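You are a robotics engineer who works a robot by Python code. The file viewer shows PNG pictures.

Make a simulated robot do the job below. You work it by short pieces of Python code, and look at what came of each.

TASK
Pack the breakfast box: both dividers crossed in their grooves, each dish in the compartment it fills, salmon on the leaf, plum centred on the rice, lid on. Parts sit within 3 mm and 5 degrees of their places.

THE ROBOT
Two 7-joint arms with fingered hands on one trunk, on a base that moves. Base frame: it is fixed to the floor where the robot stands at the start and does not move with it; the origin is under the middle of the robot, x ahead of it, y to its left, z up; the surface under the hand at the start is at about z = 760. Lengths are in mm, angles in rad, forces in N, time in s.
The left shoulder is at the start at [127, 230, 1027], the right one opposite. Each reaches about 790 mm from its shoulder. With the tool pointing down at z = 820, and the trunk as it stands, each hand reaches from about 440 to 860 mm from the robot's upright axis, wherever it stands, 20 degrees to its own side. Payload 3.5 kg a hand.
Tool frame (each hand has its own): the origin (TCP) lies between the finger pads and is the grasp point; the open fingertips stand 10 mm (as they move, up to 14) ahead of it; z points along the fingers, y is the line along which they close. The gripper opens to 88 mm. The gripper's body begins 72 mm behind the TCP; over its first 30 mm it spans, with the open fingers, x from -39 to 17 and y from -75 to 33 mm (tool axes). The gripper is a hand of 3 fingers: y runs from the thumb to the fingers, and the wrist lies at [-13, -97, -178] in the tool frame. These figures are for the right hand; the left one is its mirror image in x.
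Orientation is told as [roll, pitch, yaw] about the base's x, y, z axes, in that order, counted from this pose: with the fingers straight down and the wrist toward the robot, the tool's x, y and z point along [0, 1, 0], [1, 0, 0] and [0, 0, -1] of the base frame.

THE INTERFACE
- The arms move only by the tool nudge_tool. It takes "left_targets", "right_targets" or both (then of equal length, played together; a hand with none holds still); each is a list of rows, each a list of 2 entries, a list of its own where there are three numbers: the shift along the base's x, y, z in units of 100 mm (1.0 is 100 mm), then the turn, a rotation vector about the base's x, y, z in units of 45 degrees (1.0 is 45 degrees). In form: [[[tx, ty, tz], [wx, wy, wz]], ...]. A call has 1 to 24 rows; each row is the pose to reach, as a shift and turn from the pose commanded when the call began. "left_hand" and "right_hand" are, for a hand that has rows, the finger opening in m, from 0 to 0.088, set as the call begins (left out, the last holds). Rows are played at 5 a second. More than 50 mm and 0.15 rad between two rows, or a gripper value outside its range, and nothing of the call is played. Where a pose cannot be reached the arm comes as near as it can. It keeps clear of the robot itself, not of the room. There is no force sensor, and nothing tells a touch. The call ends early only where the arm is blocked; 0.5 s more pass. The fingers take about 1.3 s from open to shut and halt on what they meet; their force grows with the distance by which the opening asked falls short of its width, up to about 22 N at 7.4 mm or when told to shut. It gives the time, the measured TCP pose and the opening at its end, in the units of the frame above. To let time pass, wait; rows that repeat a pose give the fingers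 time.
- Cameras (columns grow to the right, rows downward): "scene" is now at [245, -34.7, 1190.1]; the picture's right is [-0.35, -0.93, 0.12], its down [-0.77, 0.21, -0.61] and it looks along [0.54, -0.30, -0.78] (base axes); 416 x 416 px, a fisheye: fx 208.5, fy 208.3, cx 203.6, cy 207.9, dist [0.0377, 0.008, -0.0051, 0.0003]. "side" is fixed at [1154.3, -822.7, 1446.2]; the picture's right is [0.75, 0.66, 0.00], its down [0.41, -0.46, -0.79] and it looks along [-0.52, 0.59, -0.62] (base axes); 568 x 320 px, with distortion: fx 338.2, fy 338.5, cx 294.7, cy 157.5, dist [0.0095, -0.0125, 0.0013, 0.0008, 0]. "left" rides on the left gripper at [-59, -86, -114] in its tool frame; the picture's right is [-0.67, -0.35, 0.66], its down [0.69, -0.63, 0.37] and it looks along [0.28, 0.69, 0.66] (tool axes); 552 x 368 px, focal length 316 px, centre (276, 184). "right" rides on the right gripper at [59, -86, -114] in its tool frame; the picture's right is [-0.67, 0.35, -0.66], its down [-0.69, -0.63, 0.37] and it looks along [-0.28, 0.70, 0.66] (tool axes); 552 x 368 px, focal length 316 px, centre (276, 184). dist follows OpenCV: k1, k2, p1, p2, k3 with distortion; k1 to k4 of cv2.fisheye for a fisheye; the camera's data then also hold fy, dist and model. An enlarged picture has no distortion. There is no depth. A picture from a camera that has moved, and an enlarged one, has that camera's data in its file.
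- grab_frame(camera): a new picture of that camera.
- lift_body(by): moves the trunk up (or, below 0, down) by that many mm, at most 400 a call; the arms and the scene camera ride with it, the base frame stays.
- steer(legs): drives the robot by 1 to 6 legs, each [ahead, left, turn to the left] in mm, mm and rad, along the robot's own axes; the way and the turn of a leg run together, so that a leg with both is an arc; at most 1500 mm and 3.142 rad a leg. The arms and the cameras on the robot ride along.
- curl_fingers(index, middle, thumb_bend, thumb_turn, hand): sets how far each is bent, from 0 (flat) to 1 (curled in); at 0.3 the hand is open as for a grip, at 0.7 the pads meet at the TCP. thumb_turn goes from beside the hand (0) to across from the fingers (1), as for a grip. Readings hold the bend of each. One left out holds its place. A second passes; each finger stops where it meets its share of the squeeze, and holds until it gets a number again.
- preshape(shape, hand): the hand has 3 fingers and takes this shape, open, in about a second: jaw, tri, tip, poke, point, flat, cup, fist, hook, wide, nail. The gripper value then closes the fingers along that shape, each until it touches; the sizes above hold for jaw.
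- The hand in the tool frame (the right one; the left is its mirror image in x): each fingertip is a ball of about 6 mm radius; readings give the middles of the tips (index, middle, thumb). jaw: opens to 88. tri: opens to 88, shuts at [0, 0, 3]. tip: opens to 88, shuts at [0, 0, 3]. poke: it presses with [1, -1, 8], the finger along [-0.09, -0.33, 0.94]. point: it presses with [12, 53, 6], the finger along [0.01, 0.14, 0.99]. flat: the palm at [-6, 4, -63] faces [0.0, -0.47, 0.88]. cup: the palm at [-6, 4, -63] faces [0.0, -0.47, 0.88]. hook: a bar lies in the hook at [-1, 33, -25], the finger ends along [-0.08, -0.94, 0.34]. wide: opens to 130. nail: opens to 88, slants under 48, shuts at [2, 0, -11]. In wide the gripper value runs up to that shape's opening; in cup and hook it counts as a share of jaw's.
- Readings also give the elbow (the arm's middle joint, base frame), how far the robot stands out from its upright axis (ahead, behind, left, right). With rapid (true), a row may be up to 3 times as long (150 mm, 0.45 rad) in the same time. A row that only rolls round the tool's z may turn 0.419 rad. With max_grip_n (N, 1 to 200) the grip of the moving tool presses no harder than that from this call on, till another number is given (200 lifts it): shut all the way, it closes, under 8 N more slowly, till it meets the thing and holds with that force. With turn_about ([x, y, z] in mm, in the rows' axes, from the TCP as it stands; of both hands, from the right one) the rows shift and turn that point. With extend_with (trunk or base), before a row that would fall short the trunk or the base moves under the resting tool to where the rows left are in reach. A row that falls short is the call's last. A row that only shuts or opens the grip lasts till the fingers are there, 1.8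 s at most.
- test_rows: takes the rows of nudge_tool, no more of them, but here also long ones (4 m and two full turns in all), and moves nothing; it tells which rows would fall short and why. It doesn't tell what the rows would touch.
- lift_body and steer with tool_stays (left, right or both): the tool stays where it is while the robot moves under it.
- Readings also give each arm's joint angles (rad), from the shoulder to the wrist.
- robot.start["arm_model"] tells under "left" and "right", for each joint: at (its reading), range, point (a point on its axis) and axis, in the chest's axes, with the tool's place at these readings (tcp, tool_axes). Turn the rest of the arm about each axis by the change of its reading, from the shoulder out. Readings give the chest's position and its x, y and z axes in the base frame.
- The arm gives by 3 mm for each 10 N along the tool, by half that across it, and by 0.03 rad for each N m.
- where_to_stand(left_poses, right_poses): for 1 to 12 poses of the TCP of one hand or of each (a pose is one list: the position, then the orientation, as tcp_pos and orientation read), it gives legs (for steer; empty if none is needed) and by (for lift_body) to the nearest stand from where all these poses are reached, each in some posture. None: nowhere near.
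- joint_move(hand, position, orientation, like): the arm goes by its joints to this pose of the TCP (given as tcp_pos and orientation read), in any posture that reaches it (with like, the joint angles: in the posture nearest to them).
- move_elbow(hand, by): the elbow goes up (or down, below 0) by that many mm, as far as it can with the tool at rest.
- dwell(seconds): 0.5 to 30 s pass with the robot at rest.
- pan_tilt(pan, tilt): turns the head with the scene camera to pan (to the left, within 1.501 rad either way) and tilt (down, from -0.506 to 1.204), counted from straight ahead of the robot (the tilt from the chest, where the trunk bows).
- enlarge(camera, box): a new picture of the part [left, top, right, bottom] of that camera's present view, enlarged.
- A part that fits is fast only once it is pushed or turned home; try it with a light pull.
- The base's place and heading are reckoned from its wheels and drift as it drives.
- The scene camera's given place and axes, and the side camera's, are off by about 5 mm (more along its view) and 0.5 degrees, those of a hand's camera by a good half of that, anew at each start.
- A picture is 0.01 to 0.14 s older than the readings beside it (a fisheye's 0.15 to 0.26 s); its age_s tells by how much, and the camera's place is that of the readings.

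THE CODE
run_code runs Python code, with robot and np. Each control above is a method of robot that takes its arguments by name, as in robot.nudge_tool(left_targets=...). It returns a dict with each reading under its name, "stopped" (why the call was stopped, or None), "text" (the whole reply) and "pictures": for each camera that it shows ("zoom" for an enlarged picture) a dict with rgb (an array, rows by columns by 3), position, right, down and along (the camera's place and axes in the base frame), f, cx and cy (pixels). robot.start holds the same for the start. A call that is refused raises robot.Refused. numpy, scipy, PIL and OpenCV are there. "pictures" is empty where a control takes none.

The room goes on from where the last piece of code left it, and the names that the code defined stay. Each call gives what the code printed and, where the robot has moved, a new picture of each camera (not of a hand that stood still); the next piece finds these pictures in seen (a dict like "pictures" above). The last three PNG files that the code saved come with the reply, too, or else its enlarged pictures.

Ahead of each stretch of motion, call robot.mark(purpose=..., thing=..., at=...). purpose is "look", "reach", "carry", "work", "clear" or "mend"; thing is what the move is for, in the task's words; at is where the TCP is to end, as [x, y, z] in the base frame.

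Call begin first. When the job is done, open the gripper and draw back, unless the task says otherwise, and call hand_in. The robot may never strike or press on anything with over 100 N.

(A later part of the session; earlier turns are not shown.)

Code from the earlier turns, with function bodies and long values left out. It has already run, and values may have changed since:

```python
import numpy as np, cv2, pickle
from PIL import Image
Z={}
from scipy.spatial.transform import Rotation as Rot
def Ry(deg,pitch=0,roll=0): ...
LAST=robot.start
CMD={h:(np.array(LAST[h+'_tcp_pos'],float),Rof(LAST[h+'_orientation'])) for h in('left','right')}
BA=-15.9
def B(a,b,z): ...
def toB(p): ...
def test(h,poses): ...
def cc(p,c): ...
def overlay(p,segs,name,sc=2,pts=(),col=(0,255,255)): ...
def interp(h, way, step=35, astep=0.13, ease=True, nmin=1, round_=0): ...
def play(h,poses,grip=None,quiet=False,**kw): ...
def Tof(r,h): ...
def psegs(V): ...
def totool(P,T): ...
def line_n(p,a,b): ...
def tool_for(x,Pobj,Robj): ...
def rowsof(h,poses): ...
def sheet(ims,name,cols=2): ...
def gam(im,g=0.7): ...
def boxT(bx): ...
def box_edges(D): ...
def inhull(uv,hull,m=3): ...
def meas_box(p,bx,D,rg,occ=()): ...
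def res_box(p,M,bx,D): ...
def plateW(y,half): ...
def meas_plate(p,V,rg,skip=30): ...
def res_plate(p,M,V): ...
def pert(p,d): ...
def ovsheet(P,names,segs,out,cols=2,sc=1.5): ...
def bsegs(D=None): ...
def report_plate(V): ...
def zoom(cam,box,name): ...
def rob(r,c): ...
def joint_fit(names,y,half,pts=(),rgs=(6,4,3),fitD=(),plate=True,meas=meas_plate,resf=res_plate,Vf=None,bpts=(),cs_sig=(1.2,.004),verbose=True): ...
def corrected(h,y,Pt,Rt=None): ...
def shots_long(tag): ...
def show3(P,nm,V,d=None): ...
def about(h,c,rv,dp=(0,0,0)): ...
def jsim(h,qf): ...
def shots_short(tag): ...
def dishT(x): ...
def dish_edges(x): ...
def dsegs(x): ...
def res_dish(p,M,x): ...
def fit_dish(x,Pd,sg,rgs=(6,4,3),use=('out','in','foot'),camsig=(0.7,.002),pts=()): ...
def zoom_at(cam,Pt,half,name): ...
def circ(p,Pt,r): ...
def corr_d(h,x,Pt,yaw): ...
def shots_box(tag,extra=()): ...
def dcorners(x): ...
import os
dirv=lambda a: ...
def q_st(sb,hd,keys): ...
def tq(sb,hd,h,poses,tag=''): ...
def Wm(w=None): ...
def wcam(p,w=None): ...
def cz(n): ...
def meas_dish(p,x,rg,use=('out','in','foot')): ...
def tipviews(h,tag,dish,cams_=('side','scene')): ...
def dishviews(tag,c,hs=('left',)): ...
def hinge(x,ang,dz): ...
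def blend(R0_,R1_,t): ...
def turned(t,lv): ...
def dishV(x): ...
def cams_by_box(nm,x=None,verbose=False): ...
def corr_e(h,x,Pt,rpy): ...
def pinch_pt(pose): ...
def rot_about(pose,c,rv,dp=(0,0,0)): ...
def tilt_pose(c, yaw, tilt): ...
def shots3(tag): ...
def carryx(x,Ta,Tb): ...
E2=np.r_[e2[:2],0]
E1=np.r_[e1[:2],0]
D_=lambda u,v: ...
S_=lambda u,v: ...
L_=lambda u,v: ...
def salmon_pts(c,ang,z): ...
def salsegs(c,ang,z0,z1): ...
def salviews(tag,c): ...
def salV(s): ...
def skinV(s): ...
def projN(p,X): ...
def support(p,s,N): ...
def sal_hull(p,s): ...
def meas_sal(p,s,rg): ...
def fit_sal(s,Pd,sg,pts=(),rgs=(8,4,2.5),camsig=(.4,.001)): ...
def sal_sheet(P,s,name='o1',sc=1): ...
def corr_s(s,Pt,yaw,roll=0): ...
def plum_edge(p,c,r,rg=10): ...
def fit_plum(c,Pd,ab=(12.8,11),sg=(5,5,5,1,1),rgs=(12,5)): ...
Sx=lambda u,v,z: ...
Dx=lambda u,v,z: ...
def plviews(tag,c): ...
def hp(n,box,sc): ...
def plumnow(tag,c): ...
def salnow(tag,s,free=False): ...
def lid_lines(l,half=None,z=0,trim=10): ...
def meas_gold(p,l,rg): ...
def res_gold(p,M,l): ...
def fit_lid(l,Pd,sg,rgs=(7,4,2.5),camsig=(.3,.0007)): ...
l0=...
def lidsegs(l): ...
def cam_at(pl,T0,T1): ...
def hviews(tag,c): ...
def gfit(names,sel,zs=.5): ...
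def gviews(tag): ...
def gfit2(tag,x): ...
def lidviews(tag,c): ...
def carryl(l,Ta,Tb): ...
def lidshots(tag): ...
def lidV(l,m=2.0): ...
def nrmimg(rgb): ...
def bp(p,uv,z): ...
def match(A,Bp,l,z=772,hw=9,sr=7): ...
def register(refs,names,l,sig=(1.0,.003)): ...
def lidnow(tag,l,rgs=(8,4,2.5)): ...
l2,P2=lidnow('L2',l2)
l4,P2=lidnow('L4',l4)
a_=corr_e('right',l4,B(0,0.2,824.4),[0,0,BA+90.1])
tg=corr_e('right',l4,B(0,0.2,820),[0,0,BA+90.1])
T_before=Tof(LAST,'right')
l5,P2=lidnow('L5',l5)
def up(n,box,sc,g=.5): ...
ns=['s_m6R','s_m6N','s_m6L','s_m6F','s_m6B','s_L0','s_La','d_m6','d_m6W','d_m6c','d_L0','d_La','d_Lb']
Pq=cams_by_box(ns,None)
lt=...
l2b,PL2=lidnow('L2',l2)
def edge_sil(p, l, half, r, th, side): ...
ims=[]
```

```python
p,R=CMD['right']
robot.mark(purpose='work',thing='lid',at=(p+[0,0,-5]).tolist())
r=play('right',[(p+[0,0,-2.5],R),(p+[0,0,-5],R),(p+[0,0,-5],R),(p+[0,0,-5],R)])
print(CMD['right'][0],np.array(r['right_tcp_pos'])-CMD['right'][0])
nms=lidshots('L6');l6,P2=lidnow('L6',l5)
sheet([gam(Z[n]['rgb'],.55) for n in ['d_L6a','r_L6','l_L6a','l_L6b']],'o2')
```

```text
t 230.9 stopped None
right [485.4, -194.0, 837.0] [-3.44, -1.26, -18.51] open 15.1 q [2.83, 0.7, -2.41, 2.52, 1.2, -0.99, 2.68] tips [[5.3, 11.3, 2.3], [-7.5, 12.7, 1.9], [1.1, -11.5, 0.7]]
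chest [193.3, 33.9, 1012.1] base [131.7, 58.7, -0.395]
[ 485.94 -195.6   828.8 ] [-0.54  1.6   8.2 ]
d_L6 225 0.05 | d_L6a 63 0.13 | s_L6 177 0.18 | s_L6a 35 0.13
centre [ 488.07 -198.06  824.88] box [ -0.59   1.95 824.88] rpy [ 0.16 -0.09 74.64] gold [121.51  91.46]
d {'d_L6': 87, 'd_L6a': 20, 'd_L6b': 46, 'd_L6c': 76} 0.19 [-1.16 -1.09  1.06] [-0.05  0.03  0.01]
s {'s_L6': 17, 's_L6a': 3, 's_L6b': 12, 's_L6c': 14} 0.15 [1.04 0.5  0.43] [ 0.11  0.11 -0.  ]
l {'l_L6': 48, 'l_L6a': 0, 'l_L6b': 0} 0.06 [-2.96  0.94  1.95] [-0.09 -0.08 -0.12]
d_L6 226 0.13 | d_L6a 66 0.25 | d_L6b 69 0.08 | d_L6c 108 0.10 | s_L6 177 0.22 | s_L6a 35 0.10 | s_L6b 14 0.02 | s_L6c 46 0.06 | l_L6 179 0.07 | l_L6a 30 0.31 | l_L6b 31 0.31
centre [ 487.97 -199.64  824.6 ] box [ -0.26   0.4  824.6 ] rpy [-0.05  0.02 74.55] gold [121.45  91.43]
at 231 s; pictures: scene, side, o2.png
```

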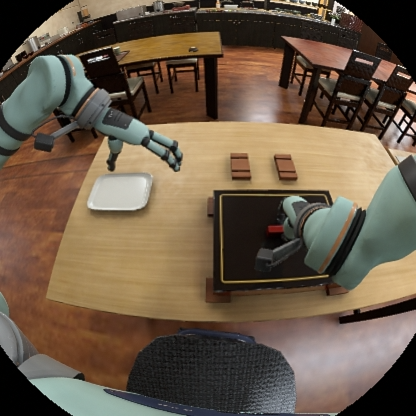

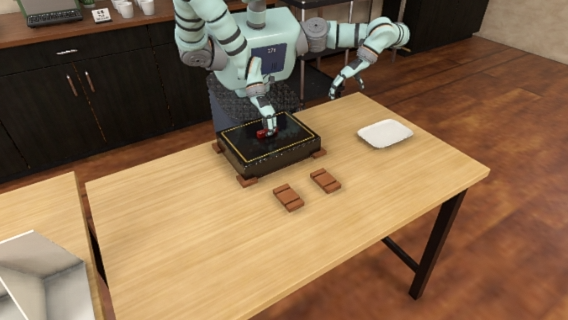

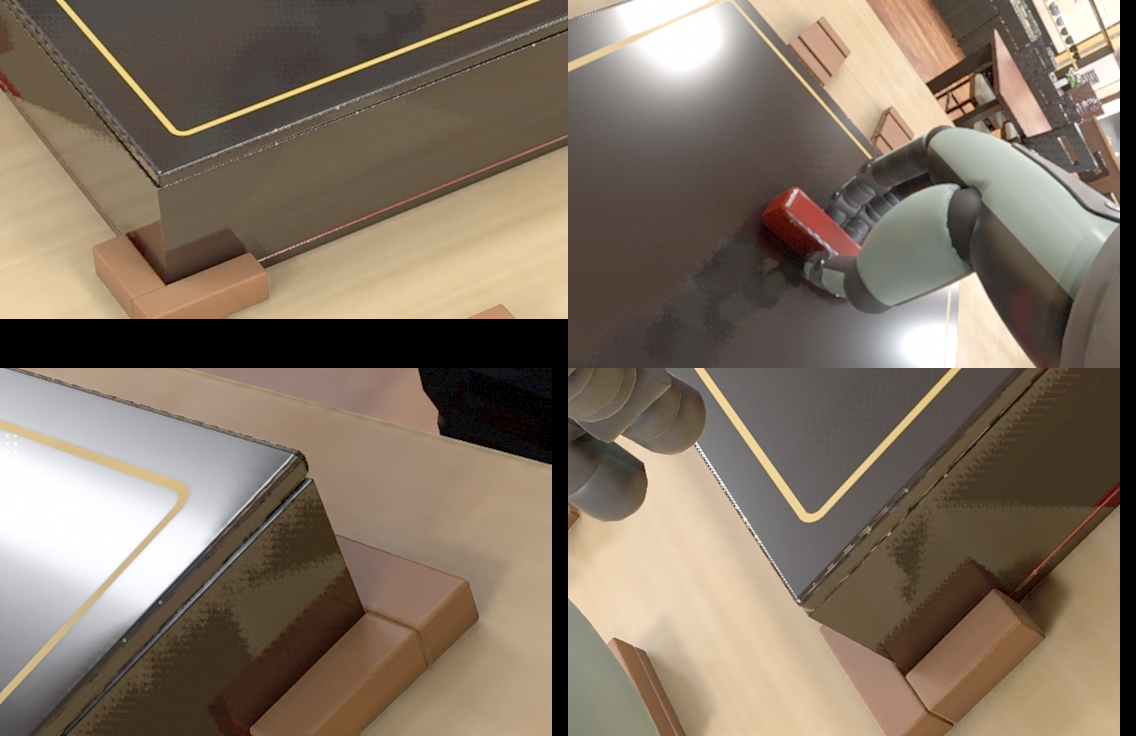

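```python
p,R=CMD['right']
endp=B(-10,-260,930)
robot.mark(purpose='clear',thing='lid',at=endp.tolist())
w=(p+[0,0,7.5],R)
r=play('right',[(p+[0,0,4],R),w])
r=play('right',[w],0.060)
poses=[(w[0]+[0,0,z],R) for z in (6,20,40)]
sv=CMD['right'];CMD['right']=poses[-1]
poses+=interp('right',[(w[0]-E2*40+[0,0,75],R),(endp,Ry(-16))],step=36,round_=40);CMD['right']=sv
t_=test('right',poses)
if 'every row' in t_['text']:
    r=play('right',poses+[poses[-1]])
    nms=lidshots('L7');l7,P2=lidnow('L7',l6)
    sheet([gam(Z[n]['rgb'],.65) for n in ['d_L7','s_L7','l_L7','s_L7b']],'o2')
```

```text
t 231.8 stopped None
right [486.4, -196.2, 838.1] [-3.5, -0.97, -18.39] open 14.9 q [2.86, 0.7, -2.42, 2.52, 1.2, -0.96, 2.67] tips [[5.3, 11.3, 2.3], [-7.5, 12.7, 1.9], [1.1, -11.5, 0.7]]
chest [196.1, 32.5, 1010.7] base [131.7, 58.8, -0.395]
t 233.7 stopped None
right [485.3, -196.2, 836.9] [-3.5, -0.97, -18.39] open 62.6 q [2.85, 0.69, -2.42, 2.52, 1.2, -0.96, 2.68] tips [[5.9, 36.3, 4.1], [-8.2, 36.2, 3.4], [0.2, -35.8, 3.4]]
chest [195.9, 32.5, 1010.8] base [131.7, 58.8, -0.395]
right hand would fall short: row 5, 6, 7, 8, 9, 10 (row 5: joint 1, 4 at its end (1 is at the shoulder); short by 32.0 mm and 0.0 rad; another posture of the arm reaches the last pose; with extend_with the robot looks for a place from which the rows are in reach)
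right fingertips at the last pose, as now bent (base frame): [[444.0, -452.0, 926.0], [440.0, -466.0, 927.0], [373.0, -438.0, 927.0]]
at 234 s; pictures: scene, right, side
```

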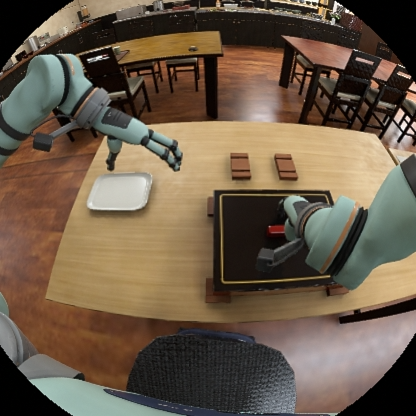

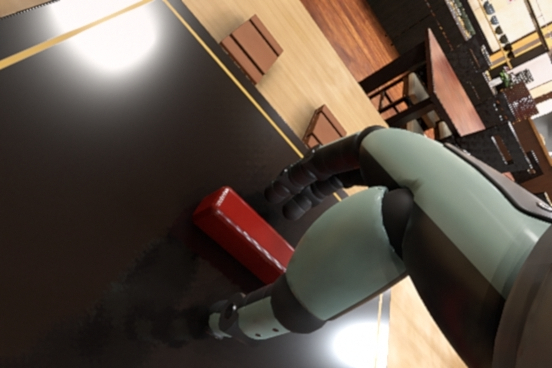

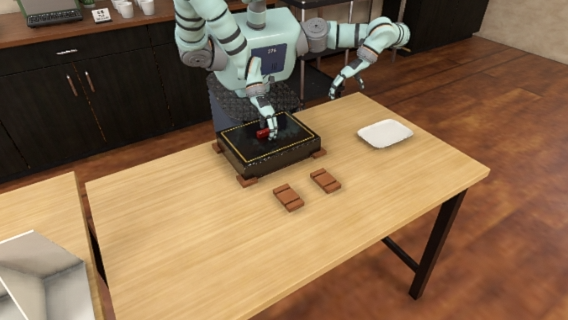

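```python
endp=B(130,-250,925)
robot.mark(purpose='clear',thing='lid',at=endp.tolist())
poses=[(w[0]+[0,0,z],R) for z in (6,20,38)]
sv=CMD['right'];CMD['right']=poses[-1]
poses+=interp('right',[(w[0]-E2*45+E1*35+[0,0,62],blend(R,Ry(-60),.3)),(endp,Ry(-60))],step=36,round_=40);CMD['right']=sv
t_=test('right',poses)
if 'every row' in t_['text']:
    r=play('right',poses+[poses[-1]])
    nms=lidshots('L7');l7,P2=lidnow('L7',l6)
    sheet([gam(Z[n]['rgb'],.65) for n in ['d_L7','s_L7','l_L7','s_L7b']],'o2')
```

```text
every row is in reach
right fingertips at the last pose, as now bent (base frame): [[568.0, -505.0, 921.0], [555.0, -512.0, 922.0], [527.0, -445.0, 922.0]]
t 237.7 stopped None
right [543.0, -475.2, 927.5] [0.0, -0.11, -59.87] open 62.6 q [2.48, 1.48, -2.1, 1.92, 1.76, -1.52, 2.03] tips [[5.1, 35.9, 3.9], [-8.2, 36.2, 3.4], [0.2, -35.8, 3.4]]
chest [194.1, 32.6, 1012.6] base [131.7, 58.8, -0.395]
d_L7 240 0.05 | d_L7a 63 0.13 | s_L7 240 0.15 | s_L7a 35 0.12
centre [ 487.81 -198.75  824.82] box [ -0.65   1.22 824.82] rpy [ 0.13 -0.1  74.59] gold [121.49  91.49]
d {'d_L7': 78, 'd_L7a': 18, 'd_L7b': 47, 'd_L7c': 59} 0.2 [-0.94 -0.61  1.18] [-0.03  0.02  0.02]
s {'s_L7': 13, 's_L7a': 5, 's_L7b': 24, 's_L7c': 16} 0.13 [0.68 0.29 0.67] [0.09 0.13 0.01]
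l {'l_L7': 47, 'l_L7a': 0, 'l_L7b': 0} 0.11 [-3.39  1.58  2.44] [-0.12 -0.04  0.06]
d_L7 240 0.17 | d_L7a 66 0.21 | d_L7b 70 0.10 | d_L7c 108 0.07 | s_L7 240 0.20 | s_L7a 35 0.16 | s_L7b 46 0.09 | s_L7c 45 0.07 | l_L7 196 0.21 | l_L7a 31 0.33 | l_L7b 31 0.40
centre [ 487.74 -200.09  824.61] box [ -0.35  -0.09 824.61] rpy [-0.01 -0.02 74.48] gold [121.42  91.42]
at 238 s; pictures: scene, right, side, o2.png
```

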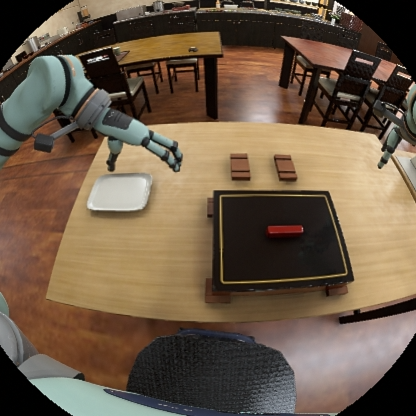

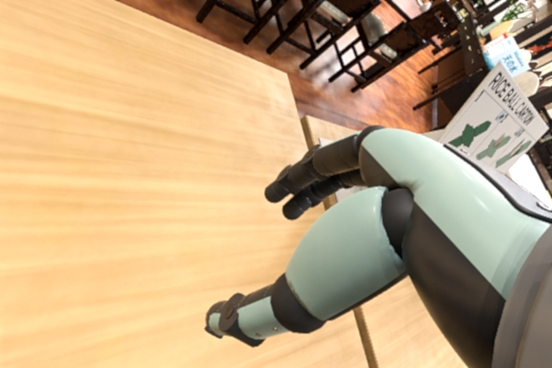

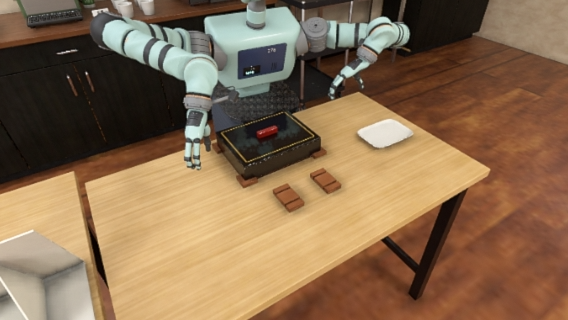

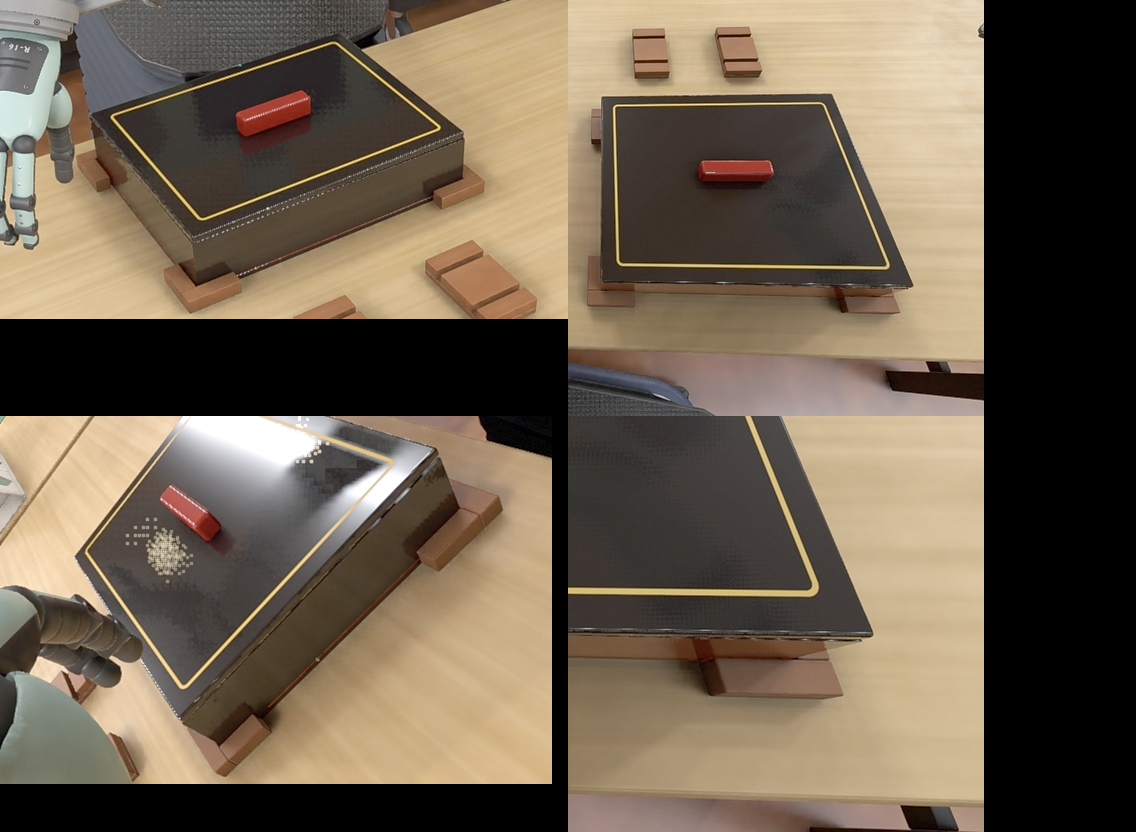

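Request:
hand_in()

```text
Handed in.
```

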